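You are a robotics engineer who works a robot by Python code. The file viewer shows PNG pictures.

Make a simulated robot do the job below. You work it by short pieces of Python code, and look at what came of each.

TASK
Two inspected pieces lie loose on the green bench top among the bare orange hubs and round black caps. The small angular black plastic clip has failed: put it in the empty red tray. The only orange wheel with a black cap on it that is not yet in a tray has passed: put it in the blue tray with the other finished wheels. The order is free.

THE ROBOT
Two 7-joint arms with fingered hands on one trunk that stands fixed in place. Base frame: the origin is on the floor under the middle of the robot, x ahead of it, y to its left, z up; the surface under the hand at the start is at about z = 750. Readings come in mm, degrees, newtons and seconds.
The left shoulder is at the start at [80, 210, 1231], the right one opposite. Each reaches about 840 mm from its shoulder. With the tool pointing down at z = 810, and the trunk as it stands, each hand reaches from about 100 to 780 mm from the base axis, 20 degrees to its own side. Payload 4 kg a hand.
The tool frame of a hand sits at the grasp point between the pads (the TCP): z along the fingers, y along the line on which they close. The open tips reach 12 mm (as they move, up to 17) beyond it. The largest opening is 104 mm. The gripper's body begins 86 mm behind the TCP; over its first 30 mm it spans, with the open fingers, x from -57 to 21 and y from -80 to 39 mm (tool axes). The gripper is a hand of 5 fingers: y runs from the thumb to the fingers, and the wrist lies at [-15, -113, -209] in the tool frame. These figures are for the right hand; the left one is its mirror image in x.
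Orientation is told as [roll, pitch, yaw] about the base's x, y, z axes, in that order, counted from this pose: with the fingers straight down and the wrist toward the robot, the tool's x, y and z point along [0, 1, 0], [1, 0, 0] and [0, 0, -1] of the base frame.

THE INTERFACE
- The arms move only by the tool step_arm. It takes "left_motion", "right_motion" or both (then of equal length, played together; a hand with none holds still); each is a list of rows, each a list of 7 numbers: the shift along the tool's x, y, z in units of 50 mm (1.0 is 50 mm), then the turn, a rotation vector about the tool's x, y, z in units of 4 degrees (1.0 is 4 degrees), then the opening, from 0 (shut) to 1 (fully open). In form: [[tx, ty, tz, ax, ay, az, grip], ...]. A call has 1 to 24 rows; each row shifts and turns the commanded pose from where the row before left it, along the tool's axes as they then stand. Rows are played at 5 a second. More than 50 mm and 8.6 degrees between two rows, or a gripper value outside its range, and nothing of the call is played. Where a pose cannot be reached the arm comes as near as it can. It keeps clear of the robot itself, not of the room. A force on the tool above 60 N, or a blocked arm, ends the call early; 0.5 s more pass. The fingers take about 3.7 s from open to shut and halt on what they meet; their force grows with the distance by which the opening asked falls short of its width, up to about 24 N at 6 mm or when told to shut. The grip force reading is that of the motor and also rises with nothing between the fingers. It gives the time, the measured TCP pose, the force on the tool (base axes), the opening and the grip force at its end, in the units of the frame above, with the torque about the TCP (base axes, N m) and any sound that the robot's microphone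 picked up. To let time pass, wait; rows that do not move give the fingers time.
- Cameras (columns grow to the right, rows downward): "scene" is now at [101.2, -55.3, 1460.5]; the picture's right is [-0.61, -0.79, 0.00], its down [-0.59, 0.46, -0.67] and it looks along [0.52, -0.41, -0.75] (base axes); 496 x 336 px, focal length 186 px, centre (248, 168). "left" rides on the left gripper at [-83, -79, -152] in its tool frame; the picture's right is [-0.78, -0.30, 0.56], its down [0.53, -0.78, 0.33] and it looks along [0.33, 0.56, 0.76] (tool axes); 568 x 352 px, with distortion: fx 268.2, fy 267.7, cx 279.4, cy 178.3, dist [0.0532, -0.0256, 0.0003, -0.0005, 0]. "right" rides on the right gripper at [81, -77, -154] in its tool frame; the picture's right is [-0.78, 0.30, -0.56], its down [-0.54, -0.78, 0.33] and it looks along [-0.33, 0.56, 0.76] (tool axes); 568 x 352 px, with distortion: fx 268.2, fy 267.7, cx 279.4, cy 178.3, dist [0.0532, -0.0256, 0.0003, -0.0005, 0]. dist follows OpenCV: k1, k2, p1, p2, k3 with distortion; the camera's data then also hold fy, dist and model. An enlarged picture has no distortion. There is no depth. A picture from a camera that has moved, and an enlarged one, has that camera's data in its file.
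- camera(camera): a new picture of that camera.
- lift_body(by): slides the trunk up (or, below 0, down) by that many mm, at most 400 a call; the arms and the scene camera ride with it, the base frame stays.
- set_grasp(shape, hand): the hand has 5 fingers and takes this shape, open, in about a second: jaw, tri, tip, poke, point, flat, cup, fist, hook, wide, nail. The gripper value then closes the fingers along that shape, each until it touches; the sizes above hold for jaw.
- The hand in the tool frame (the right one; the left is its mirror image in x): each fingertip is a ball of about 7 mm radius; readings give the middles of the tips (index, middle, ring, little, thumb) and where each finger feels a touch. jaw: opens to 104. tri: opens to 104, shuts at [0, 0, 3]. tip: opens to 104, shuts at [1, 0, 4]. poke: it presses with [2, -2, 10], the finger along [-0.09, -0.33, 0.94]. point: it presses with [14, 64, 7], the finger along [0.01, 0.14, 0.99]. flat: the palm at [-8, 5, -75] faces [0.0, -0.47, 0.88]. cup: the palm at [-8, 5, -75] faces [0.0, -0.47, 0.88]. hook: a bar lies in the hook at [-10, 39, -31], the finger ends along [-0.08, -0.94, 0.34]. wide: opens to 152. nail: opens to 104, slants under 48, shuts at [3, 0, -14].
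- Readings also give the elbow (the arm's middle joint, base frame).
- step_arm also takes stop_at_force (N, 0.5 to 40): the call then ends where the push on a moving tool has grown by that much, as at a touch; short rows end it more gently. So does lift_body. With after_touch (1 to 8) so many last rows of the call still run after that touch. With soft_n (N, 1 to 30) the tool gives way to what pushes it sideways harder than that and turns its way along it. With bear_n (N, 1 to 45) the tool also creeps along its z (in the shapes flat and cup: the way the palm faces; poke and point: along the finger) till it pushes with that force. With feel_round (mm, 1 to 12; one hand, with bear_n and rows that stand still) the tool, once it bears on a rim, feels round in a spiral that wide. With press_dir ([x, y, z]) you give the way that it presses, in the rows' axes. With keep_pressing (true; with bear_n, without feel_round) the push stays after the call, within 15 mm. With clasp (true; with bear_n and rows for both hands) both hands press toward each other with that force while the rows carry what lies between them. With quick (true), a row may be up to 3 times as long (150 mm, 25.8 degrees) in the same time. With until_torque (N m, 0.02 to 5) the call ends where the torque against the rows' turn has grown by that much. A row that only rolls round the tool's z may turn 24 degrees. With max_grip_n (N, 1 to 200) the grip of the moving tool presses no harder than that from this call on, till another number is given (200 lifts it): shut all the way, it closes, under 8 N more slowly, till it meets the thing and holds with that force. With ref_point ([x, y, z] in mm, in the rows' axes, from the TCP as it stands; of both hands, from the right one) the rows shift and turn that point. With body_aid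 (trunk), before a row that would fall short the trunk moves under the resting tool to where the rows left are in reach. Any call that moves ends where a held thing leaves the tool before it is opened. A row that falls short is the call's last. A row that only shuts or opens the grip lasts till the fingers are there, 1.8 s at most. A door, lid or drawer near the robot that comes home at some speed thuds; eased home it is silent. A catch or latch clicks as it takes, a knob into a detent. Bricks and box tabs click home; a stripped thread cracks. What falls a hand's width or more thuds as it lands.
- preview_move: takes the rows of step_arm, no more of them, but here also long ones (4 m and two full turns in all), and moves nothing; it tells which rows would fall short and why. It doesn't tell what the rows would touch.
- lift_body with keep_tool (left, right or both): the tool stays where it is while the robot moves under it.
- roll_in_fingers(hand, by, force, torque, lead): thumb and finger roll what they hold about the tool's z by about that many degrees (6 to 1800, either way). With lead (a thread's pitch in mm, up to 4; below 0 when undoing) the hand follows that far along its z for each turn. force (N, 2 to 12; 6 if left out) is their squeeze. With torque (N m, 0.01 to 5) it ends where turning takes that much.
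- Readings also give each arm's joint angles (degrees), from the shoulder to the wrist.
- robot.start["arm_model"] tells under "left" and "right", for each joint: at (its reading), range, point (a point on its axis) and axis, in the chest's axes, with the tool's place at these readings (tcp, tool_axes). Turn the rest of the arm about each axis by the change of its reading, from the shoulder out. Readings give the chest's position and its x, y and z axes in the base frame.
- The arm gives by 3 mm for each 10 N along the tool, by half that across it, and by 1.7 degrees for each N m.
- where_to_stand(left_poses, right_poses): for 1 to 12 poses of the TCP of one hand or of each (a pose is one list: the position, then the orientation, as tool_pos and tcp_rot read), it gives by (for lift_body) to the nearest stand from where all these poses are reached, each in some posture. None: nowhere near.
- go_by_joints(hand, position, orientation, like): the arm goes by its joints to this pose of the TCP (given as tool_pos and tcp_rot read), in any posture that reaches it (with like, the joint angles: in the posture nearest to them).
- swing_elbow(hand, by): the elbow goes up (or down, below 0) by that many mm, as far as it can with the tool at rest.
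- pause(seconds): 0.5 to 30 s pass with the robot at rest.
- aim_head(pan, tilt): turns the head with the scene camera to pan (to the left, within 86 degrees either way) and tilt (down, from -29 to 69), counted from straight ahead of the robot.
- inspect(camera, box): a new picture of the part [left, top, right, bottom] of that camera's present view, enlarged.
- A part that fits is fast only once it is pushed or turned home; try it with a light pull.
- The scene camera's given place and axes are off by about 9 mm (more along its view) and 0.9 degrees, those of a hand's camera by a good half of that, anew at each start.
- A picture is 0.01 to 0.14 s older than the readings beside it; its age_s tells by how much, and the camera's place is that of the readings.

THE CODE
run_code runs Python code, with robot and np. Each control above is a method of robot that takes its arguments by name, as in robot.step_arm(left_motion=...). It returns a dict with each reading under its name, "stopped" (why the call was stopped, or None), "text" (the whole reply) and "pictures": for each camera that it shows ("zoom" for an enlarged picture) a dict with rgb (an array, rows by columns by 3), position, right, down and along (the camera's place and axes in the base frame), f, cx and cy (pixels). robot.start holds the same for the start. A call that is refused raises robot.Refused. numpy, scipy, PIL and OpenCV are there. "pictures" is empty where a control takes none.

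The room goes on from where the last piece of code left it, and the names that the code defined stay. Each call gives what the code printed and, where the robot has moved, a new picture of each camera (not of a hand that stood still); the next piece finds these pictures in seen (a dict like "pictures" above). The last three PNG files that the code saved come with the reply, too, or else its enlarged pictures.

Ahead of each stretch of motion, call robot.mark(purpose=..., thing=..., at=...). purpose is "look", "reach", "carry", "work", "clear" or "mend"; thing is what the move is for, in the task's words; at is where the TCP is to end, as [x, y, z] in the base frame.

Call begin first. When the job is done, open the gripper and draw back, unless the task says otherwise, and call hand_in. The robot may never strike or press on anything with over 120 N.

Request:
begin()

```text
The code runs in /workdir/runs/start0.
clock: 0.0
left_tool_pos: [421.7, -77.5, 979.1]
left_tcp_rot: [0.1, 0.1, 0.0]
left_ft_force: [-0.1, -0.5, -0.2]
left_ft_torque: [-0.02, 0.0, 0.0]
left_grip_width: 103.8
left_grip_force: 0.0
left_shape: jaw
left_fingertips: [[-5.2, 58.3, 3.5], [10.5, 58.3, 3.6], [28.0, 60.3, -0.2], [42.7, 56.8, -19.3], [-0.1, -58.9, 1.7]]
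left_joint angles: [-47.4, 33.3, -3.5, 100.0, -27.0, -106.1, 36.9]
left_elbow: [179.8, 104.8, 970.3]
right_tool_pos: [314.0, -371.9, 972.9]
right_tcp_rot: [0.1, 0.1, 0.0]
right_ft_force: [0.5, 0.1, -0.3]
right_ft_torque: [0.01, -0.01, 0.0]
right_grip_width: 103.6
right_grip_force: 0.0
right_shape: jaw
right_fingertips: [[6.1, 57.4, 3.6], [-11.5, 58.9, 4.5], [-28.0, 59.5, -0.6], [-43.0, 56.7, -19.7], [0.2, -58.6, 2.1]]
right_joint angles: [55.1, 12.4, 0.7, 129.8, 33.2, -115.1, -34.1]
right_elbow: [103.7, -247.0, 934.0]
trunk travel left (down, up): [-606.0, 234.0]
chest position: [1.1, -1.6, 1231.1]
chest axes: [[1.0, 0.0002, -0.0017], [-0.0002, 1.0, 0.0012], [0.0017, -0.0012, 1.0]]
head pan, tilt: [-38.0, 48.2]
at 0 s; pictures: scene, right, left
```

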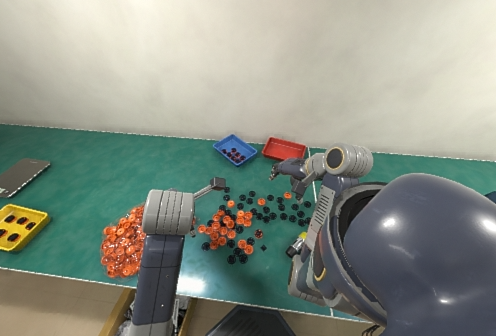

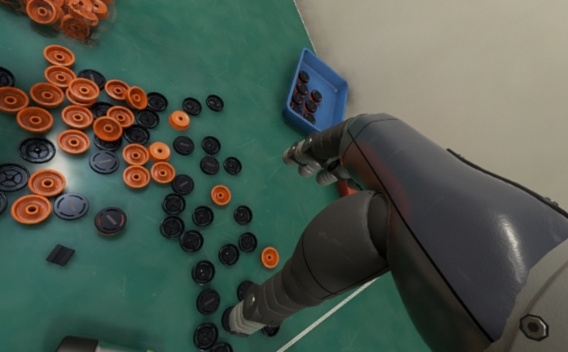

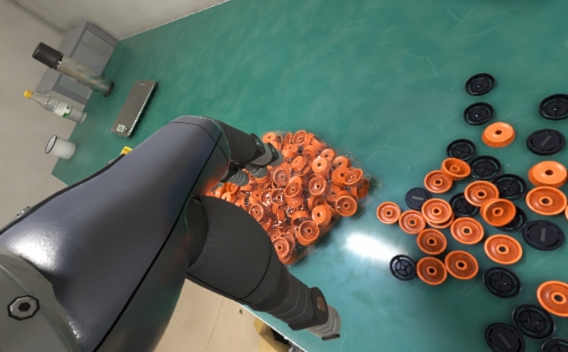

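```python
from PIL import Image
import cv2
print(robot.start.keys())
for k,p in robot.start['pictures'].items():
    print(k,{a:b for a,b in p.items() if a!='rgb'})
print(robot.start['arm_model'])
z1=robot.inspect(camera='scene',box=[190,120,330,280])
z2=robot.inspect(camera='right',box=[20,170,160,290])
z3=robot.inspect(camera='scene',box=[205,125,315,180])
for i,z in enumerate([z1,z2,z3]):
    p=z['pictures']['zoom']; print(p['rgb'].shape,{a:b for a,b in p.items() if a!='rgb'})
    Image.fromarray(p['rgb']).save(f'z{i}.png')
```

```text
dict_keys(['stopped', 'text', 'clock', 'left_tool_pos', 'left_tcp_rot', 'left_ft_force', 'left_ft_torque', 'left_grip_width', 'left_grip_force', 'left_shape', 'left_fingertips', 'left_joint angles', 'left_elbow', 'right_tool_pos', 'right_tcp_rot', 'right_ft_force', 'right_ft_torque', 'right_grip_width', 'right_grip_force', 'right_shape', 'right_fingertips', 'right_joint angles', 'right_elbow', 'trunk travel left (down, up)', 'chest position', 'chest axes', 'head pan, tilt', 'pictures', 'arm_model'])
scene {'position': array([ 101.2,  -55.3, 1460.5]), 'right': array([-6.150e-01, -7.885e-01,  1.000e-04]), 'down': array([-0.5889,  0.4593, -0.665 ]), 'along': array([ 0.5243, -0.4091, -0.7469]), 'f': 186.1, 'cx': 248.0, 'cy': 168.0, 'age_s': 0.033}
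right {'position': array([ 238.6, -291.2, 1127. ]), 'right': array([ 0.2971, -0.7765,  0.5557]), 'down': array([-0.777 , -0.5348, -0.3319]), 'along': array([ 0.5549, -0.3333, -0.7622]), 'f': 268.2, 'cx': 279.4, 'cy': 178.3, 'fy': 267.7, 'dist': array([ 0.0532, -0.0256,  0.0003, -0.0005,  0.    ]), 'model': 'radial', 'age_s': 0.024}
left {'position': array([ 342.2, -160.6, 1130.6]), 'right': array([-0.2976, -0.7747, -0.5579]), 'down': array([-0.7773,  0.5359, -0.3296]), 'along': array([ 0.5543,  0.3356, -0.7617]), 'f': 268.2, 'cx': 279.4, 'cy': 178.3, 'fy': 267.7, 'dist': array([ 0.0532, -0.0256,  0.0003, -0.0005,  0.    ]), 'model': 'radial', 'age_s': 0.024}
{'left': {'at': [-47.42, 33.26, -3.55, 99.99, -27.03, -106.08, 36.88], 'range': [[-107.0, 107.0], [-66.0, 124.0], [-147.0, 147.0], [2.0, 147.0], [-164.0, 164.0], [-115.0, 115.0], [-172.0, 172.0]], 'point': [[77.8, 211.5, 70.0], [77.9, 211.4, 0.0], [111.5, 175.0, -75.2], [179.3, 103.1, -261.5], [213.0, 58.1, -181.2], [303.9, -59.4, -41.3], [346.2, -59.4, -97.1]], 'axis': [[-0.0017, 0.0012, 1.0], [-0.7364, -0.6766, -0.0004], [-0.3725, 0.4048, 0.8351], [-0.7699, -0.6372, -0.0345], [-0.4458, 0.5756, -0.6855], [-0.4783, -0.8005, -0.3612], [-0.6036, 0.0009, 0.7973]], 'slides': [False, False, False, False, False, False, False], 'tcp': [417.9, -74.6, -250.3], 'tool_axes': [[-0.0002, 1.0, -0.0013], [1.0, 0.0002, 0.0023], [0.0023, -0.0013, -1.0]]}, 'right': {'at': [55.12, 12.39, 0.72, 129.83, 33.24, -115.13, -34.13], 'range': [[-107.0, 107.0], [-66.0, 124.0], [-147.0, 147.0], [2.0, 147.0], [-164.0, 164.0], [-115.0, 115.0], [-172.0, 172.0]], 'point': [[77.8, -208.5, 70.5], [77.9, -208.6, 0.5], [89.1, -224.5, -87.4], [104.3, -245.6, -296.7], [128.1, -281.2, -208.5], [197.7, -384.6, -47.1], [239.9, -384.7, -102.9]], 'axis': [[0.0017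, -0.0012, -1.0], [-0.8204, -0.5718, -0.0007], [0.1243, -0.1772, -0.9763], [-0.8273, -0.5617, -0.0034], [0.341, -0.5071, 0.7915], [-0.4473, -0.8281, -0.3379], [0.6037, -0.0008, -0.7972]], 'slides': [False, False, False, False, False, False, False], 'tcp': [311.6, -369.8, -256.0], 'tool_axes': [[0.0, 1.0, -0.001], [1.0, 0.0, 0.0024], [0.0024, -0.001, -1.0]]}}
(336, 496, 3) {'position': array([ 101.2,  -55.3, 1460.5]), 'right': array([-6.150e-01, -7.885e-01,  1.000e-04]), 'down': array([-0.5889,  0.4593, -0.665 ]), 'along': array([ 0.5243, -0.4091, -0.7469]), 'f': 390.9, 'cx': 222.8, 'cy': 100.8, 'age_s': 0.033}
(351, 568, 3) {'position': array([ 238.6, -291.2, 1127. ]), 'right': array([ 0.2971, -0.7765,  0.5557]), 'down': array([-0.777 , -0.5348, -0.3319]), 'along': array([ 0.5549, -0.3333, -0.7622]), 'f': 795.7, 'cx': 832.2, 'cy': 24.3, 'age_s': 0.024}
(336, 496, 3) {'position': array([ 101.2,  -55.3, 1460.5]), 'right': array([-6.150e-01, -7.885e-01,  1.000e-04]), 'down': array([-0.5889,  0.4593, -0.665 ]), 'along': array([ 0.5243, -0.4091, -0.7469]), 'f': 839.3, 'cx': 193.9, 'cy': 237.9, 'age_s': 0.033}
at 0 s; pictures: z0.png, z1.png, z2.png
```

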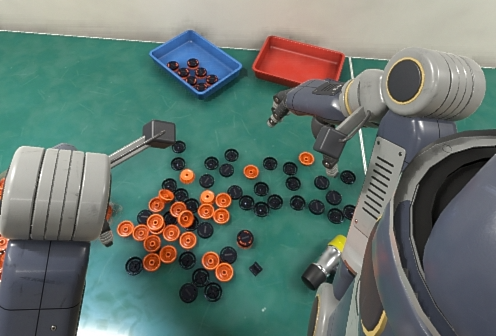

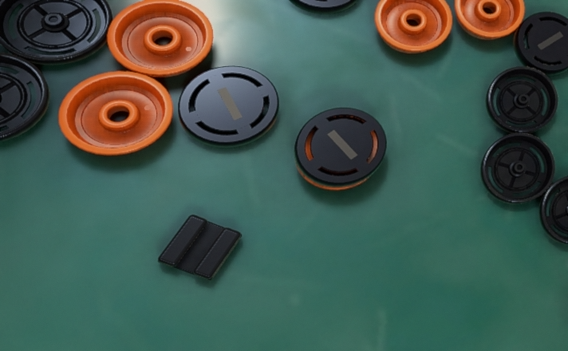

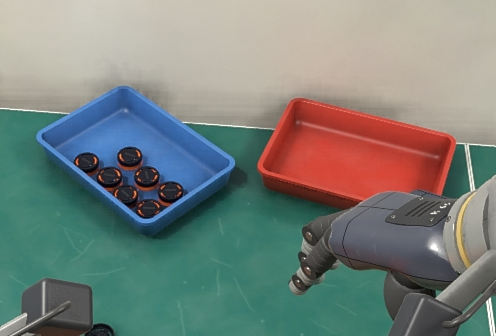

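```python
def ray(p,u,v):
    if 'dist' in p and p.get('dist') is not None:
        K=np.array([[p['f'],0,p['cx']],[0,p.get('fy',p['f']),p['cy']],[0,0,1]])
        x,y=cv2.undistortPoints(np.array([[[u,v]]],float),K,np.array(p['dist'],float))[0,0]
    else:
        x=(u-p['cx'])/p['f']; y=(v-p['cy'])/p['f']
    d=p['right']*x+p['down']*y+p['along']
    return np.array(p['position'],float),d/np.linalg.norm(d)
def onz(p,u,v,z):
    o,d=ray(p,u,v); return o+d*(z-o[2])/d[2]
def tri(*rs):
    A=np.zeros((3,3));b=np.zeros(3)
    for o,d in rs:
        M=np.eye(3)-np.outer(d,d);A+=M;b+=M@o
    X=np.linalg.solve(A,b)
    return X,[round(float(np.linalg.norm(np.cross(X-o,d))),1) for o,d in rs]
def proj(p,X):
    q=np.array(X,float)-p['position']
    x,y,z=q@p['right'],q@p['down'],q@p['along']
    x/=z;y/=z
    if 'dist' in p and p.get('dist') is not None:
        k1,k2,p1,p2,k3=p['dist'];r2=x*x+y*y;s=1+k1*r2+k2*r2*r2
        x,y=x*s+2*p1*x*y+p2*(r2+2*x*x),y*s+p1*(r2+2*y*y)+2*p2*x*y
    return np.array([p['cx']+p['f']*x,p['cy']+p.get('fy',p['f'])*y])
def zoom(cam,box,name,scale=2):
    p=robot.inspect(camera=cam,box=box)['pictures']['zoom']
    im=Image.fromarray(p['rgb']); im.resize((im.width*scale,im.height*scale),Image.LANCZOS).save(name)
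    return p
np.set_printoptions(precision=1,suppress=True)
zc=zoom('right',[20,228,105,282],'a.png')
zw=zoom('right',[68,194,153,248],'b.png')
zs=zoom('scene',[215,210,295,264],'c.png')
for p in (zc,zw,zs): print(p['f'],p['cx'],p['cy'],p['rgb'].shape)
```

```text
1769.3 1677.9 -319.0 (351, 568, 3)
1758.8 1369.6 -100.7 (351, 568, 3)
1154.0 204.6 -259.8 (336, 496, 3)
at 0 s; pictures: a.png, b.png, c.png
```

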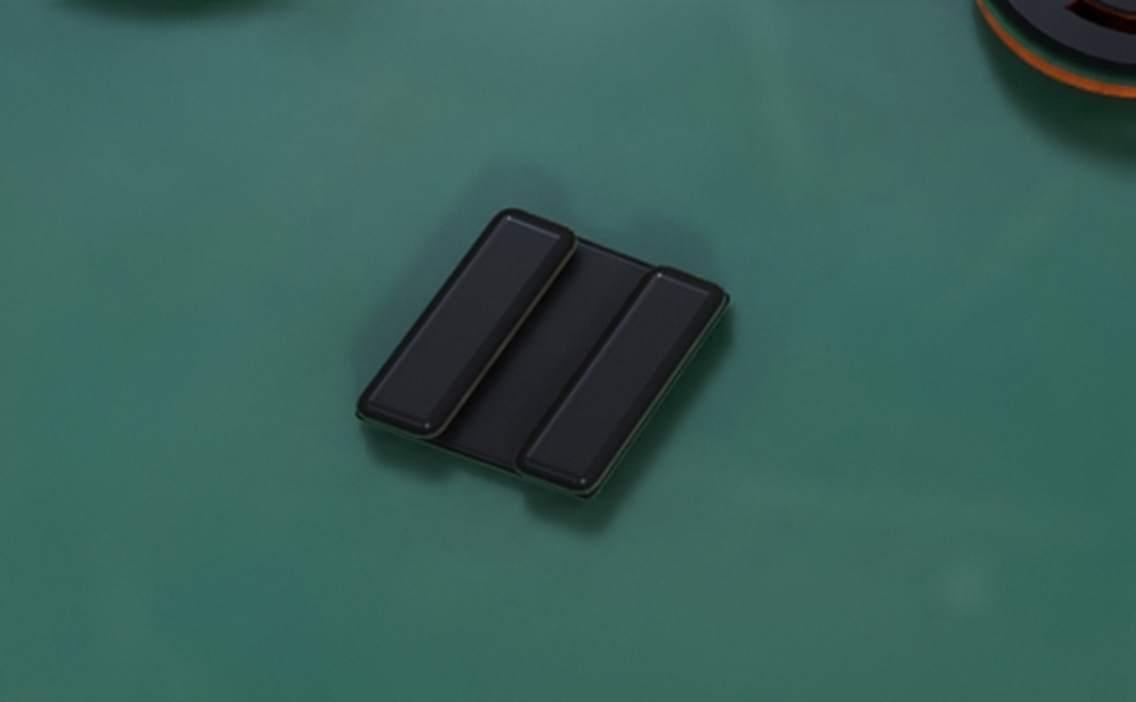

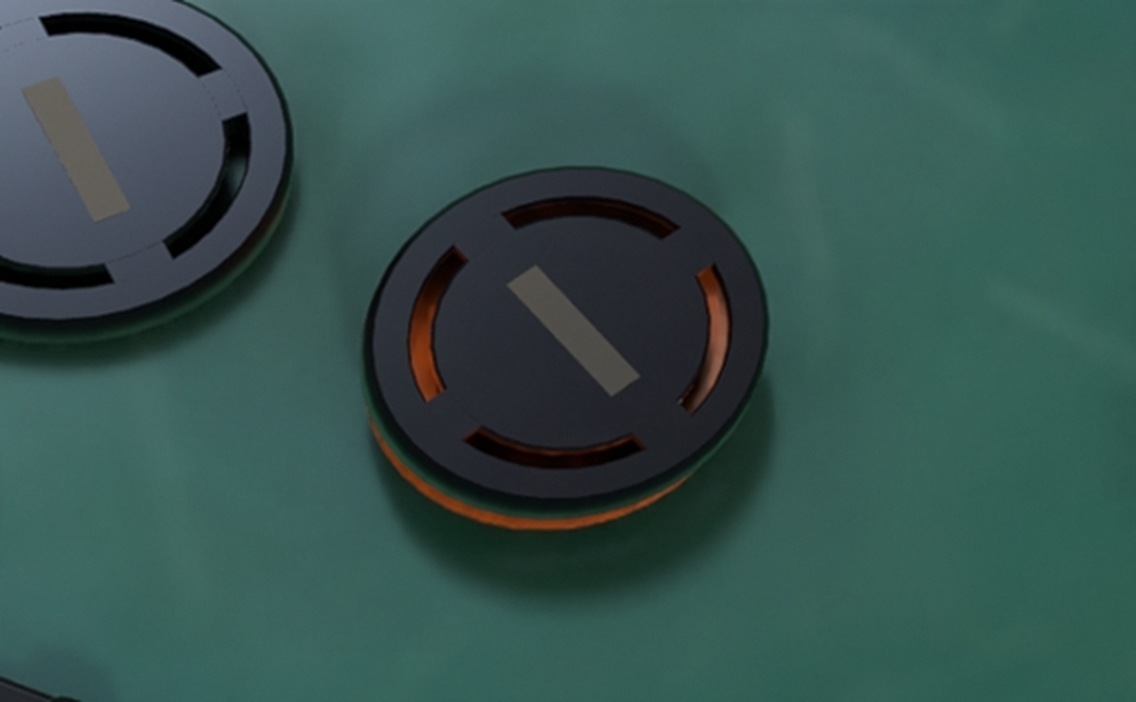

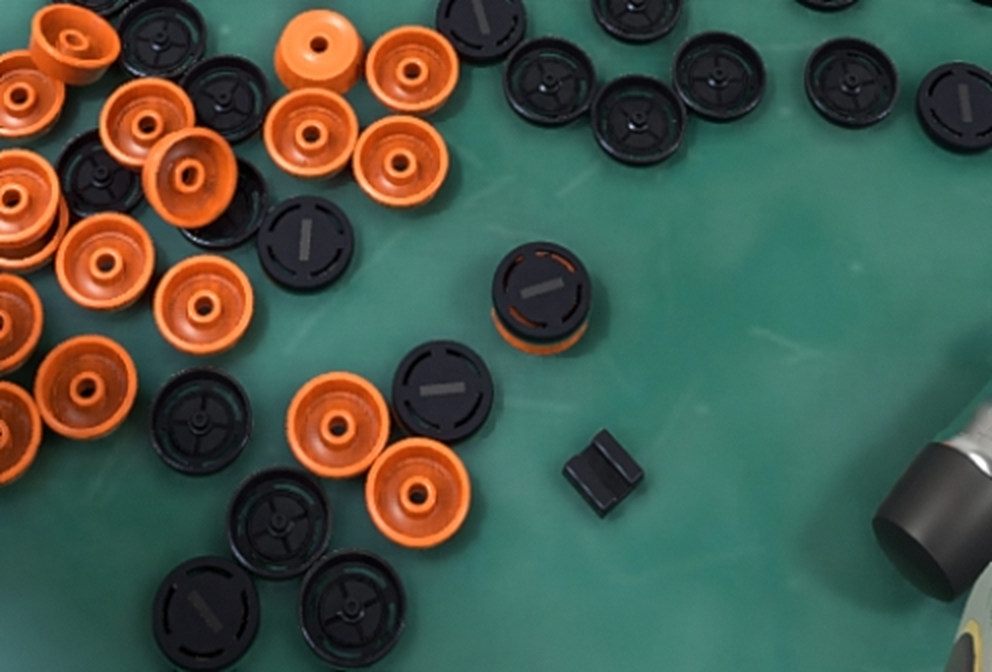

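```python
print('wheel',tri(ray(zw,573/2,330/2),ray(zs,542/2,289/2)))
print('cap',tri(ray(zw,76/2,149/2),ray(zs,443/2,389/2)))
cr=[(510,210),(727,288),(590,492),(358,410)]
cs=[(563,468),(604,430),(644,473),(602,514)]
for a,b in zip(cr,cs): print('clip',tri(ray(zc,a[0]/2,a[1]/2),ray(zs,b[0]/2,b[1]/2)))
for z in (755,760,765):
    P=[onz(zc,a[0]/2,a[1]/2,z) for a in cr]; print(z,P,[round(np.linalg.norm(P[i]-P[i-1]),1) for i in range(4)])
    P=[onz(zs,a[0]/2,a[1]/2,z) for a in cs]; print(z,P,[round(np.linalg.norm(P[i]-P[i-1]),1) for i in range(4)])
zl=zoom('left',[400,190,568,352],'a.png')
zr=zoom('right',[0,90,220,240],'b.png')
zs2=zoom('scene',[235,180,345,300],'c.png')
```

```text
wheel (array([ 317.1, -271. ,  737.6]), [7.3, 7.3])
cap (array([ 313.2, -227.5,  732.7]), [7.3, 7.3])
clip (array([ 272.7, -242.5,  725.1]), [6.7, 6.7])
clip (array([ 273.9, -260.3,  723.9]), [6.8, 6.8])
clip (array([ 256. , -261.6,  722.6]), [6.2, 6.2])
clip (array([ 254.8, -243.2,  723.5]), [6.4, 6.4])
755 [array([ 276.1, -244.1,  755. ]), array([ 277.2, -260.7,  755. ]), array([ 259.9, -261.8,  755. ]), array([ 259. , -244.8,  755. ])] [np.float64(17.0), np.float64(16.6), np.float64(17.3), np.float64(17.1)]
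755 [array([ 259.4, -236.6,  755. ]), array([ 260.3, -253.5,  755. ]), array([ 243.6, -254.6,  755. ]), array([ 242.5, -237.1,  755. ])] [np.float64(17.0), np.float64(16.9), np.float64(16.7), np.float64(17.5)]
760 [array([ 275.6, -244.8,  760. ]), array([ 276.7, -261.1,  760. ]), array([ 259.6, -262.2,  760. ]), array([ 258.7, -245.4,  760. ])] [np.float64(16.8), np.float64(16.3), np.float64(17.1), np.float64(16.8)]
760 [array([ 258.3, -235.3,  760. ]), array([ 259.1, -252.1,  760. ]), array([ 242.6, -253.2,  760. ]), array([ 241.5, -235.9,  760. ])] [np.float64(16.8), np.float64(16.8), np.float64(16.6), np.float64(17.4)]
765 [array([ 275.1, -245.4,  765. ]), array([ 276.1, -261.5,  765. ]), array([ 259.3, -262.6,  765. ]), array([ 258.5, -246. ,  765. ])] [np.float64(16.6), np.float64(16.1), np.float64(16.9), np.float64(16.6)]
765 [array([ 257.2, -234.1,  765. ]), array([ 258. , -250.7,  765. ]), array([ 241.6, -251.8,  765. ]), array([ 240.5, -234.6,  765. ])] [np.float64(16.7), np.float64(16.6), np.float64(16.5), np.float64(17.2)]
at 0 s; pictures: a.png, b.png, c.png
```

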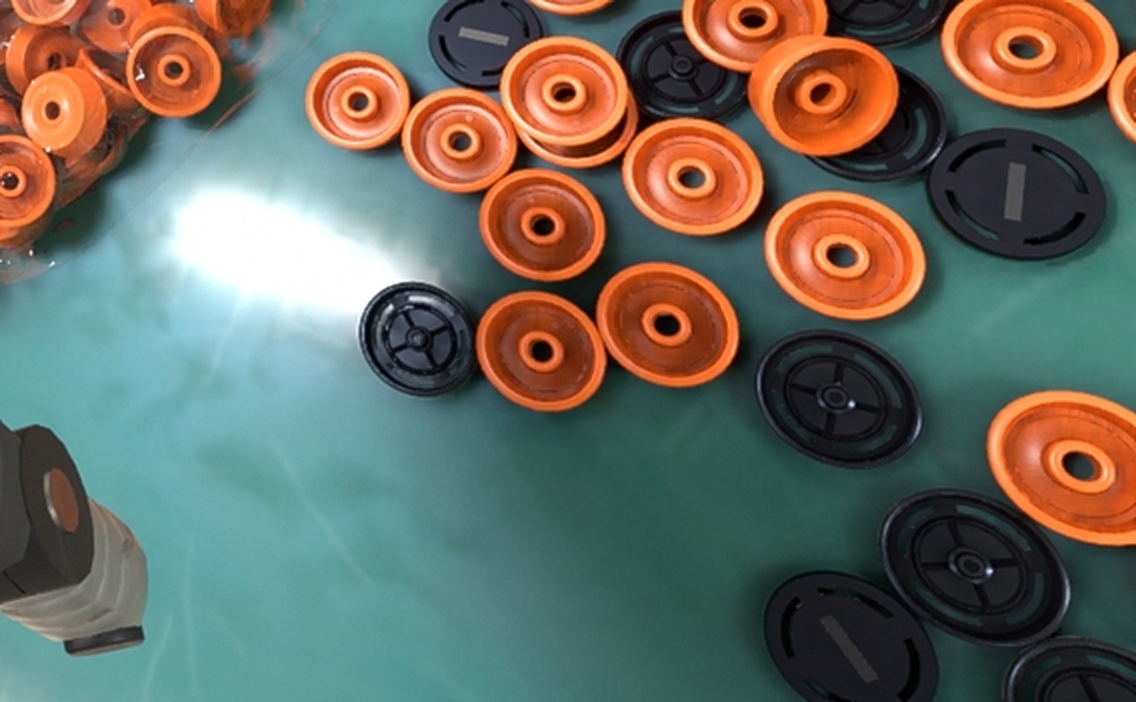

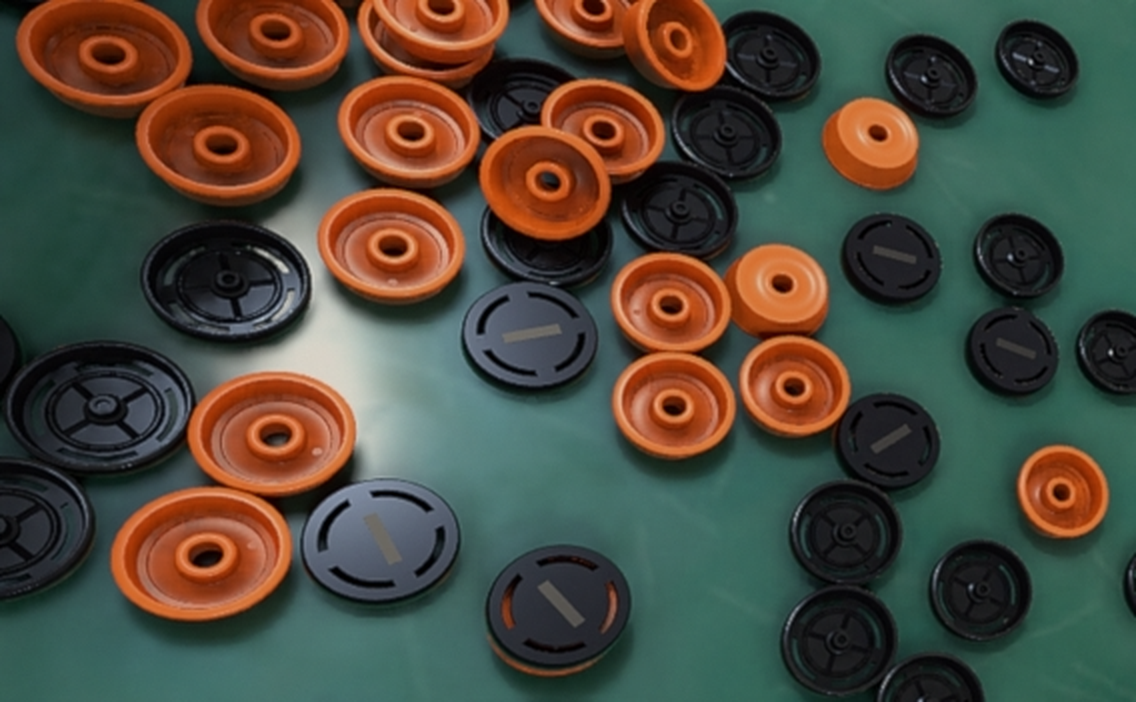

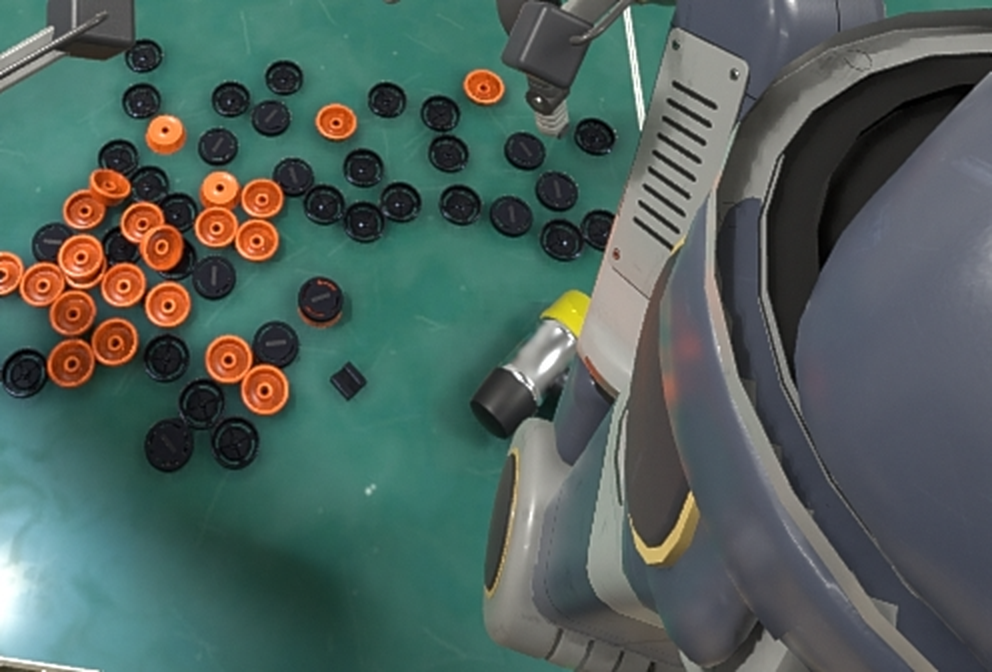

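```python
from scipy.optimize import least_squares
from scipy.spatial.transform import Rotation as Rot
# observations: (point id, camera name, picture, u, v) (display is 2x)
obs=[]
def add(pid,**kw):
    for k,(u,v) in kw.items():
        cam,p={'zs':('scene',zs),'zs2':('scene',zs2),'zl':('left',zl),'zr':('right',zr),'zw':('right',zw),'zc':('right',zc)}[k]
        obs.append((pid,cam,p,u/2,v/2))
add('hA',zs=(203,305),zl=(843,258),zr=(393,246))
add('c2',zs=(305,240),zl=(1015,191),zr=(532,333))
add('hB',zs=(338,425),zl=(1079,466),zr=(276,436))
add('c4',zs=(201,421),zl=(836,397),zr=(228,279))
add('c5',zs=(279,522),zl=(970,565),zr=(103,407))
add('h6',zs=(87,387),zl=(667,324),zr=(222,146))
add('h7',zs=(105,262),zl=(692,178),zr=(410,130))
add('h8',zs=(311,133),zl=(1026,48),zr=(671,304))
add('h9',zl=(541,350),zr=(108,56),zs2=(71,363))
add('hC',zs=(418,493),zr=(206,556))
add('wheel',zw=(573,330),zs=(542,289))
add('capN',zw=(76,149),zs=(443,389))
add('h12',zr=(1061,492),zs2=(336,122))
add('h13',zr=(877,133),zs2=(164,130))
for i,(a,b) in enumerate(zip(cr,cs)): add(f'clip{i}',zc=a,zs=b)
def corr(p,c):
    # c: 3 shift (camera axes) + 3 rot deg (camera axes)
    M=np.array([p['right'],p['down'],p['along']]).T
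    q=dict(p); q['position']=p['position']+M@c[:3]
    M2=M@Rot.from_rotvec(np.radians(c[3:])).as_matrix()
    q['right'],q['down'],q['along']=M2.T
    return q
def bundle(obs,zprior={}):
    ids=sorted({o[0] for o in obs}); cams=['scene','right','left']
    X0=np.array([onz([o for o in obs if o[0]==i][0][2],*[o for o in obs if o[0]==i][0][3:],758) for i in ids])
    sig={'scene':[5,5,8,.55,.55,.55],'right':[3,3,4.5,.3,.3,.3],'left':[3,3,4.5,.3,.3,.3]}
    def res(x):
        C={c:x[6*i:6*i+6] for i,c in enumerate(cams)}; X=dict(zip(ids,x[18:].reshape(-1,3)))
        r=[C[c]/np.array(sig[c]) for c in cams]
        for pid,c,p,u,v in obs:
            r.append((proj(corr(p,C[c]),X[pid])-[u,v])/max(0.7,p['f']*0.001))
        for k,(z,s) in zprior.items(): r.append([(X[k][2]-z)/s])
        return np.concatenate(r)
    s=least_squares(res,np.r_[np.zeros(18),X0.ravel()])
    cov=np.linalg.inv(s.jac.T@s.jac); sd=np.sqrt(np.diag(cov))
    C={c:s.x[6*i:6*i+6] for i,c in enumerate(cams)}; X=dict(zip(ids,s.x[18:].reshape(-1,3)))
    S=dict(zip(ids,sd[18:].reshape(-1,3)))
    print('cost',s.cost,'n',len(s.fun))
    return C,X,S
C,X,S=bundle(obs)
print({k:np.round(v,2).tolist() for k,v in C.items()})
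for k in X: print(k,X[k],S[k])
za=zoom('right',[0,250,200,352],'a.png')
zb=zoom('scene',[265,215,330,275],'b.png')
zt=zoom('right',[255,35,385,215],'c.png')
```

```text
cost 14.903802341009033 n 108
{'scene': [0.65, -3.83, 18.97, 0.58, 0.29, 0.02], 'right': [1.86, 5.26, 2.1, -0.31, 0.28, -0.09], 'left': [-6.7, 1.91, 1.79, -0.18, -0.41, 0.04]}
c2 [ 374.9 -233.1  755.9] [3.4 2.5 8.3]
c4 [ 349.9 -175.7  754.8] [3.2 2.6 8.3]
c5 [ 311.9 -177.1  753.8] [2.9 2.6 8.3]
capN [ 312.2 -237.7  755.5] [2.9 2.5 8.5]
clip0 [ 273.  -251.6  753. ] [2.7 2.6 8.5]
clip1 [ 274.  -268.2  753.4] [2.7 2.6 8.6]
clip2 [ 256.8 -269.3  753.9] [2.7 2.7 8.5]
clip3 [ 256.1 -252.2  752.9] [2.7 2.6 8.5]
h12 [ 413.6 -378.5  759.1] [ 5.1  4.3 10.7]
h13 [ 490.1 -271.   757.4] [5.6 2.8 9.1]
h6 [ 377.9 -154.1  755.9] [3.5 2.8 8.4]
h7 [ 406.5 -179.6  757.3] [3.8 2.6 8.4]
h8 [ 401.4 -255.1  757.8] [3.8 2.6 8.3]
h9 [ 383.9 -124.1  755.2] [3.6 3.  8.5]
hA [ 376.2 -195.9  757.4] [3.5 2.5 8.3]
hB [ 322.4 -206.4  756. ] [2.9 2.5 8.3]
hC [ 292.5 -213.1  756.7] [2.8 2.5 8.3]
wheel [ 315.2 -278.6  762.8] [3.  2.7 8.5]
at 0 s; pictures: a.png, b.png, c.png
```

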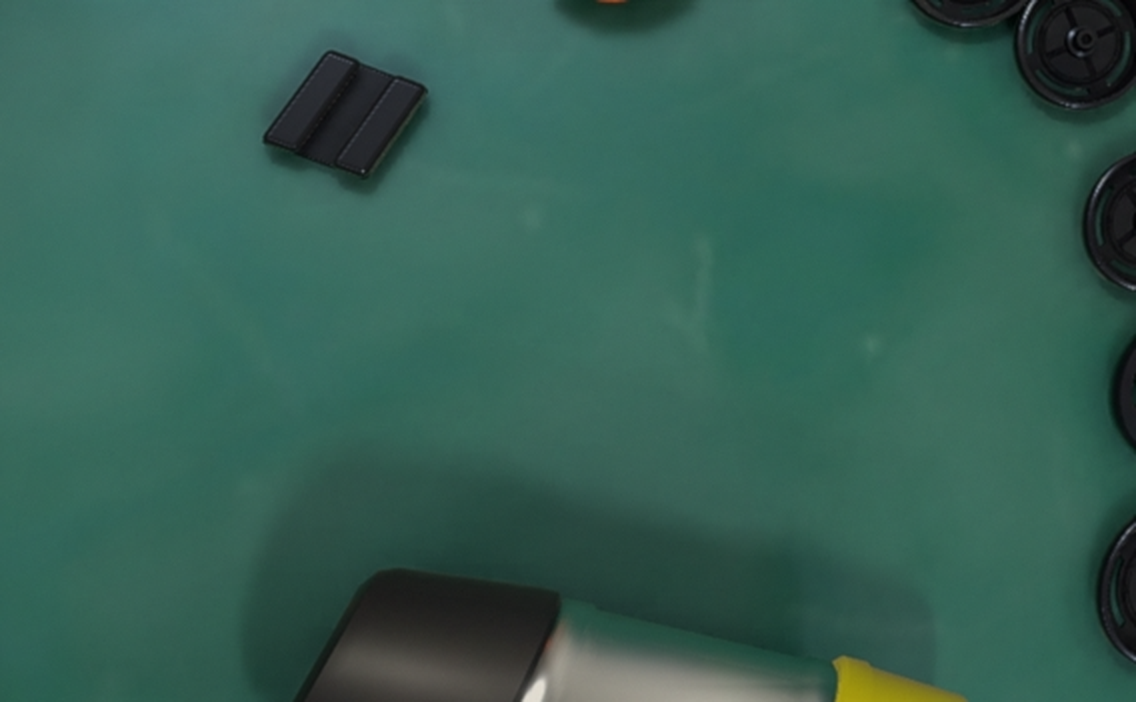

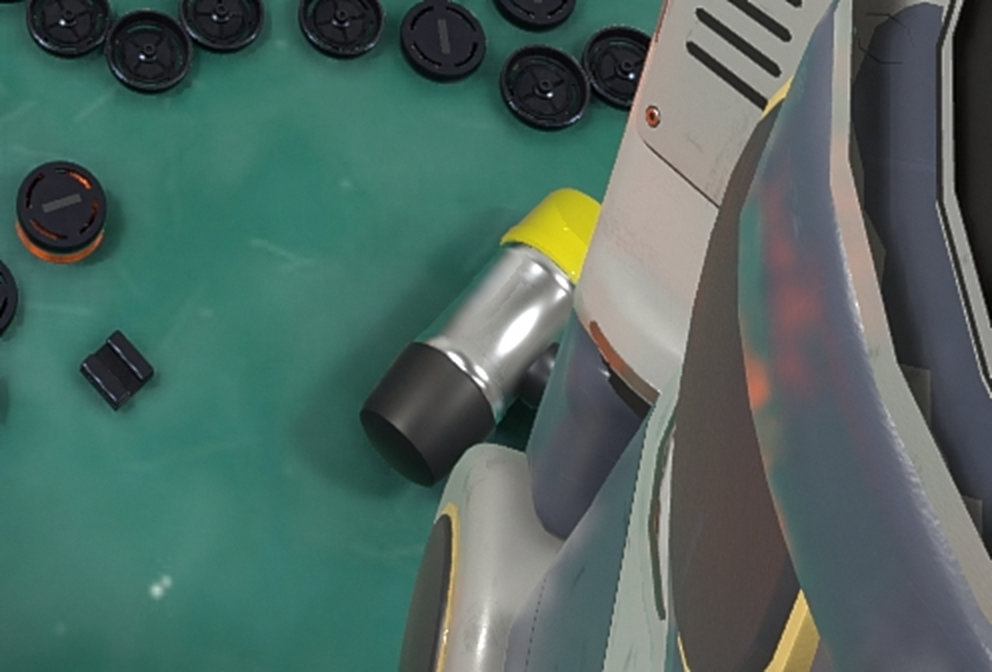

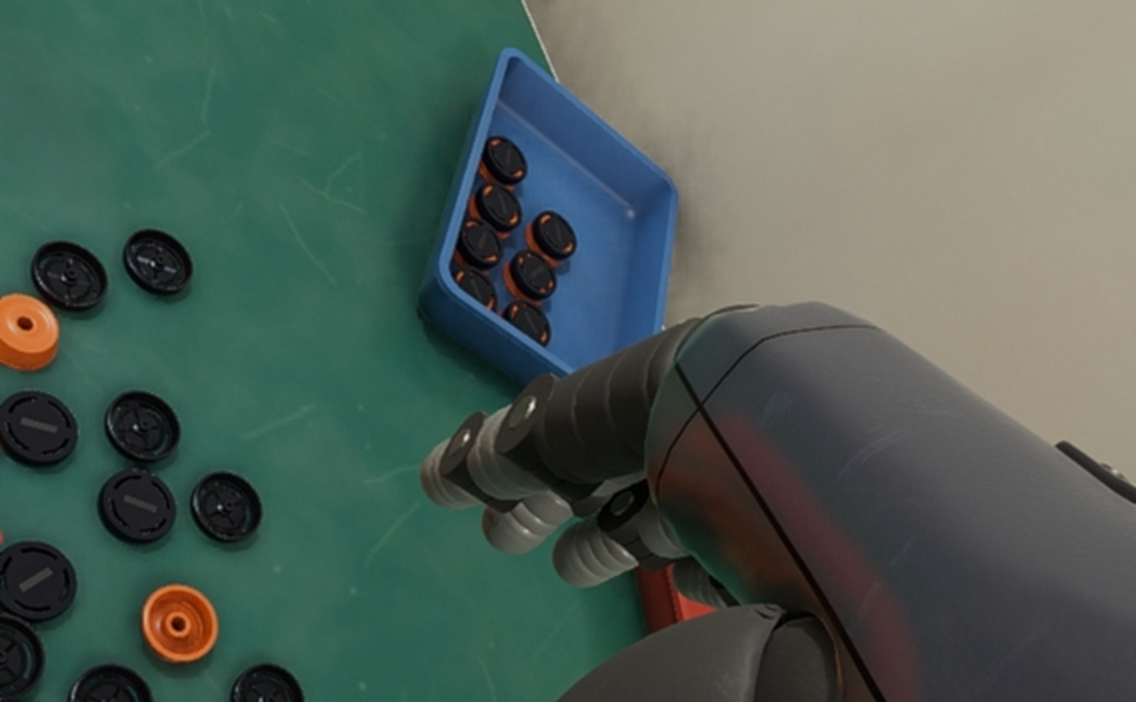

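```python
p3=z3['pictures']['zoom']
for nm,a,b in [('b1',(508,48),(37,135)),('b2',(677,187),(124,85)),('b3',(436,280),(146,227)),('w1',(505,158),(87,160)),('w5',(553,234),(130,155)),('w6',(532,274),(147,175))]:
    obs.append((nm,'right',zt,a[0]/2,a[1]/2)); obs.append((nm,'scene',p3,*b))
C,X,S=bundle(obs,{'capN':(756,3),'w1':(766,4)})
print({k:np.round(v,2).tolist() for k,v in C.items()})
for k in X: print(k,X[k],S[k])
q3=corr(p3,C['scene'])
zr_=np.mean([X[k][2] for k in('b1','b2','b3')])
print('blue',[onz(q3,*a,zr_) for a in [(124,85),(37,135),(146,228),(236,161)]])
print('red',[onz(q3,*a,zr_) for a in [(293,97),(457,137),(257,171),(441,195)]])
qb=corr(zb,C['scene'])
print('mallet',[onz(qb,a[0]/2,a[1]/2,768) for a in [(360,415),(430,485),(415,345),(502,240),(560,190)]])
qw=corr(zw,C['right'])
W=np.array([onz(qw,a[0]/2,a[1]/2,X['wheel'][2]) for a in [(372,345),(767,315),(580,168),(555,498)]])
print(W,np.linalg.norm(W-X['wheel'],axis=1))
```

```text
cost 20.827778602371318 n 134
{'scene': [0.59, -7.68, 20.87, 0.27, 0.25, -0.12], 'right': [0.6, 5.79, 1.29, -0.21, 0.5, -0.07], 'left': [-6.64, 1.85, 1.72, -0.19, -0.41, 0.03]}
b1 [ 831.5 -392.4  783.7] [7.5 3.8 4.4]
b2 [ 848.3 -532.2  783.6] [8.8 5.2 5.2]
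b3 [ 630.1 -408.5  784.9] [5.5 3.5 4.4]
c2 [ 374.8 -233.   756.3] [2.8 2.5 3. ]
c4 [ 349.9 -175.8  755.2] [2.7 2.5 3. ]
c5 [ 311.9 -177.2  754.2] [2.7 2.5 3. ]
capN [ 312.1 -237.7  756.3] [2.7 2.5 2.6]
clip0 [ 273.  -251.7  754.3] [2.7 2.5 3.5]
clip1 [ 273.9 -268.2  754.8] [2.7 2.5 3.6]
clip2 [ 256.8 -269.3  755.4] [2.7 2.5 3.6]
clip3 [ 256.  -252.2  754.3] [2.7 2.5 3.5]
h12 [ 414.8 -379.   757.2] [4.  3.2 6.2]
h13 [ 490.7 -271.   757.1] [3.8 2.7 4. ]
h6 [ 377.8 -154.2  756.2] [2.8 2.5 3. ]
h7 [ 406.4 -179.7  757.7] [2.8 2.5 3. ]
h8 [ 401.3 -255.   758.2] [2.8 2.5 3. ]
h9 [ 383.9 -124.2  755.4] [2.8 2.6 3.1]
hA [ 376.2 -195.9  757.8] [2.8 2.5 3. ]
hB [ 322.4 -206.4  756.4] [2.7 2.5 3. ]
hC [ 292.4 -213.2  757.6] [2.7 2.5 3.3]
w1 [ 775.2 -424.7  765.2] [6.2 3.8 3.4]
w5 [ 753.  -471.5  763.4] [7.4 4.4 5.1]
w6 [ 713.5 -468.2  762. ] [7.  4.4 5.2]
wheel [ 315.1 -278.5  763.8] [2.7 2.5 3.7]
blue [array([ 846.8, -530.1,  784.1]), array([ 831.3, -392.7,  784.1]), array([ 628.7, -407.1,  784.1]), array([ 650.5, -551.9,  784.1])]
red [array([ 697. , -684.3,  784.1]), array([ 520.6, -788.5,  784.1]), array([ 622.8, -560.1,  784.1]), array([ 467. , -697.7,  784.1])]
mallet [array([ 204.6, -307.4,  768. ]), array([ 176.9, -309.5,  768. ]), array([ 208.9, -336.7,  768. ]), array([ 214.7, -384.5,  768. ]), array([ 214.2, -412.8,  768. ])]
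[[ 306.7 -266.3  763.8]
 [ 323.7 -291.   763.8]
 [ 327.8 -271.   763.8]
 [ 301.9 -285.4  763.8]] [14.8 15.2 14.8 14.8]
at 0 s; pictures: none, as the robot has not moved
```

```python
R0=np.array([[0,1,0],[1,0,0],[0,0,-1.]]).T
def RM(rpy): return Rot.from_euler('xyz',rpy,degrees=True).as_matrix()@R0
def RPY(R): return Rot.from_matrix(R@R0.T).as_euler('xyz',degrees=True)
def rows_from(p,R,poses):
    rows=[]
    for q,Q,g in poses:
        t=R.T@(np.array(q,float)-p)/50; r=np.degrees(Rot.from_matrix(R.T@Q).as_rotvec())/4
        rows.append([*map(float,t),*map(float,r),float(g)]); p,R=np.array(q,float),Q
    return rows
cp=np.array(robot.start['right_tool_pos'],float); cR=RM(robot.start['right_tcp_rot'])
for nm,pose in [('clip',[265,-260,750,0,0,3]),('clipup',[265,-260,820,0,0,3]),('clip90',[265,-260,750,0,0,-87]),('wheel',[315,-278,752,0,0,0]),('wheel-20',[315,-278,752,0,0,-20]),
    ('red',[560,-655,765,0,0,-40]),('red p15',[560,-655,765,0,-15,-40]),('red p25',[560,-655,765,0,-25,-40]),('red p25 c',[572,-674,765,0,-25,-40]),
    ('blue',[700,-510,768,0,0,-25]),('blue p15',[700,-510,768,0,-15,-25]),('blue p25',[700,-510,768,0,-25,-25])]:
    r=robot.where_to_stand(right_poses=[pose]); print(nm,'|',r['text'])
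    r=robot.preview_move(right_motion=rows_from(cp,cR,[(pose[:3],RM(pose[3:]),1)])); print('    ',r['text'])
```

```text
clip | by: 0.0
     every row is in reach
right fingertips at the last pose, as now bent (base frame): [[323.0, -251.0, 747.0], [325.0, -267.0, 746.0], [326.0, -284.0, 750.0], [324.0, -299.0, 769.0], [206.0, -263.0, 748.0]]
clipup | by: 0.0
     every row is in reach
right fingertips at the last pose, as now bent (base frame): [[323.0, -250.0, 817.0], [325.0, -267.0, 816.0], [326.0, -284.0, 820.0], [324.0, -299.0, 839.0], [206.0, -263.0, 818.0]]
clip90 | by: 0.0
     every row is in reach
right fingertips at the last pose, as now bent (base frame): [[274.0, -317.0, 747.0], [257.0, -319.0, 746.0], [240.0, -320.0, 750.0], [225.0, -319.0, 769.0], [262.0, -201.0, 748.0]]
wheel | by: 0.0
     every row is in reach
right fingertips at the last pose, as now bent (base frame): [[373.0, -272.0, 749.0], [374.0, -289.0, 749.0], [374.0, -306.0, 753.0], [372.0, -321.0, 772.0], [256.0, -278.0, 750.0]]
wheel-20 | by: 0.0
     every row is in reach
right fingertips at the last pose, as now bent (base frame): [[372.0, -292.0, 750.0], [367.0, -308.0, 749.0], [361.0, -324.0, 753.0], [354.0, -337.0, 772.0], [260.0, -257.0, 750.0]]
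red | by: -200.0
     every row is in reach
right fingertips at the last pose, as now bent (base frame): [[609.0, -687.0, 764.0], [598.0, -701.0, 763.0], [587.0, -714.0, 767.0], [576.0, -724.0, 785.0], [515.0, -617.0, 764.0]]
red p15 | by: -300.0
     every row is in reach
right fingertips at the last pose, as now bent (base frame): [[608.0, -686.0, 779.0], [598.0, -700.0, 778.0], [586.0, -713.0, 782.0], [571.0, -720.0, 800.0], [517.0, -618.0, 749.0]]
red p25 | by: -200.0
     every row is in reach
right fingertips at the last pose, as now bent (base frame): [[605.0, -685.0, 788.0], [595.0, -698.0, 788.0], [583.0, -710.0, 791.0], [566.0, -715.0, 808.0], [520.0, -621.0, 740.0]]
red p25 c | by: -300.0
     every row is in reach
right fingertips at the last pose, as now bent (base frame): [[617.0, -704.0, 788.0], [607.0, -717.0, 788.0], [595.0, -729.0, 792.0], [578.0, -734.0, 808.0], [532.0, -640.0, 740.0]]
blue | by: None
     right hand would fall short: row 1 (row 1: joint 4 at its end (1 is at the shoulder); short by 30.0 mm and 2.0 degrees; the last pose is in reach with the trunk moved by -100.0 mm; with body_aid the robot looks for a place from which the rows are in reach)
right fingertips at the last pose, as now bent (base frame): [[755.0, -529.0, 767.0], [749.0, -544.0, 766.0], [742.0, -560.0, 770.0], [734.0, -573.0, 789.0], [647.0, -485.0, 767.0]]
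blue p15 | by: -300.0
     every row is in reach
right fingertips at the last pose, as now bent (base frame): [[754.0, -528.0, 782.0], [748.0, -544.0, 781.0], [740.0, -559.0, 785.0], [727.0, -570.0, 803.0], [649.0, -486.0, 752.0]]
blue p25 | by: -300.0
     every row is in reach
right fingertips at the last pose, as now bent (base frame): [[752.0, -527.0, 791.0], [746.0, -543.0, 791.0], [737.0, -557.0, 794.0], [722.0, -567.0, 811.0], [653.0, -487.0, 743.0]]
at 0 s; pictures: scene
```

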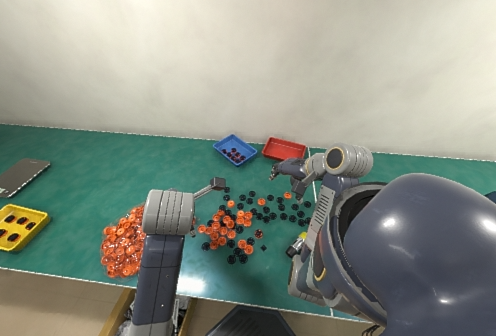

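```python
from scipy.spatial.transform import Slerp
from scipy.interpolate import CubicSpline, PchipInterpolator
cg=1.0
def plan(ways,n,ease=True):
    """ways: list of (pos, rpy, grip) after the present commanded pose; smooth path in n rows"""
    P=np.array([cp]+[w[0] for w in ways],float); A=np.array([RPY(cR)]+[w[1] for w in ways],float); G=np.array([cg]+[w[2] for w in ways],float)
    s=np.r_[0,np.cumsum(np.maximum(np.linalg.norm(np.diff(P,axis=0),axis=1),1e-3))]; s/=s[-1]
    u=np.arange(1,n+1)/n
    if ease: u=0.35*u+0.65*(0.5-0.5*np.cos(np.pi*u))
    f=PchipInterpolator(s,np.c_[P,A,G])(u)
    return [(v[:3],RM(v[3:6]),float(np.clip(v[6],0,1))) for v in f]
def show(r):
    print('\n'.join(l for l in r['text'].split('\n') if not l.startswith('left') and not l.startswith('chest axes')))
def go(poses,**kw):
    global cp,cR,cg,last
    r=robot.step_arm(right_motion=rows_from(cp,cR,poses),**kw)
    cp,cR,cg=np.array(poses[-1][0],float),poses[-1][1],poses[-1][2]
    last=r; show(r); return r
robot.mark(purpose='reach',thing='orange wheel with a black cap',at=[315,-276,762])
r=robot.set_grasp(shape='tri',hand='right'); show(r)
poses=plan([([315,-276,825],[0,0,-5],0.46)],10)
print(robot.preview_move(right_motion=rows_from(cp,cR,poses))['text'])
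r=go(poses)
```

```text
clock: 0.9
right_tool_pos: [314.1, -372.4, 973.1]
right_tcp_rot: [0.1, 0.1, 0.0]
right_ft_force: [0.2, 0.2, 1.0]
right_ft_torque: [0.01, 0.02, -0.02]
right_grip_width: 102.1
right_grip_force: 0.1
right_shape: tri
right_fingertips: [[8.5, 58.0, 2.6], [-8.7, 59.2, 3.3], [-25.1, -7.7, -50.6], [-35.4, -9.5, -55.4], [0.2, -58.6, 2.1]]
right_joint angles: [55.1, 12.6, 0.7, 129.7, 33.3, -115.3, -34.0]
right_elbow: [103.7, -247.0, 934.0]
trunk travel left (down, up): [-606.0, 234.0]
chest position: [1.0, -1.6, 1231.1]
head pan, tilt: [-38.0, 48.2]
every row is in reach
right fingertips at the last pose, as now bent (base frame): [[374.0, -272.0, 823.0], [373.0, -289.0, 822.0], [305.0, -299.0, 876.0], [302.0, -310.0, 881.0], [256.0, -270.0, 824.0]]
clock: 4.3
right_tool_pos: [316.4, -277.3, 824.7]
right_tcp_rot: [0.0, -0.2, -5.0]
right_ft_force: [-0.3, -0.3, 0.3]
right_ft_torque: [-0.03, -0.03, 0.01]
right_grip_width: 47.6
right_grip_force: 0.0
right_shape: tri
right_fingertips: [[9.2, 30.7, 3.2], [-9.3, 30.9, 4.2], [-24.5, -6.8, -54.2], [-36.4, -8.2, -62.0], [0.4, -31.1, 3.4]]
right_joint angles: [64.7, -30.7, -21.4, 125.2, 15.0, -68.8, -45.7]
right_elbow: [1.1, -59.0, 981.9]
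right joints allow a turn about the tool's z of: [0.0, -70.0]
trunk travel left (down, up): [-606.0, 234.0]
chest position: [1.0, -0.5, 1230.8]
head pan, tilt: [-38.0, 48.2]
at 4 s; pictures: scene, right
```

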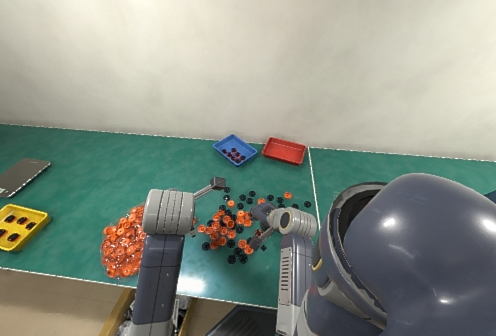

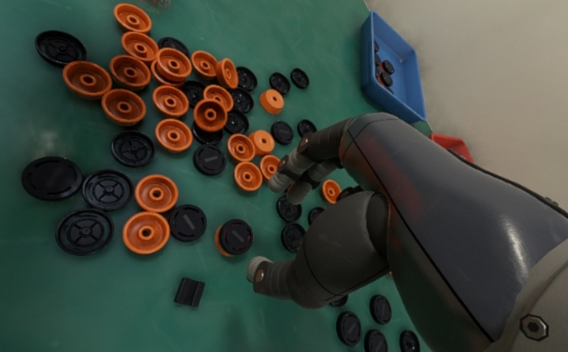

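```python
y1=zoom('right',[160,165,330,320],'a.png')
y2=zoom('right',[70,60,350,260],'b.png')
y3=zoom('scene',[225,190,305,260],'c.png')
print(y1['position'],y1['f'],y2['f'])
```

```text
[ 246.4 -186.9  979.3] 613.7 474.6
at 4 s; pictures: a.png, b.png, c.png
```

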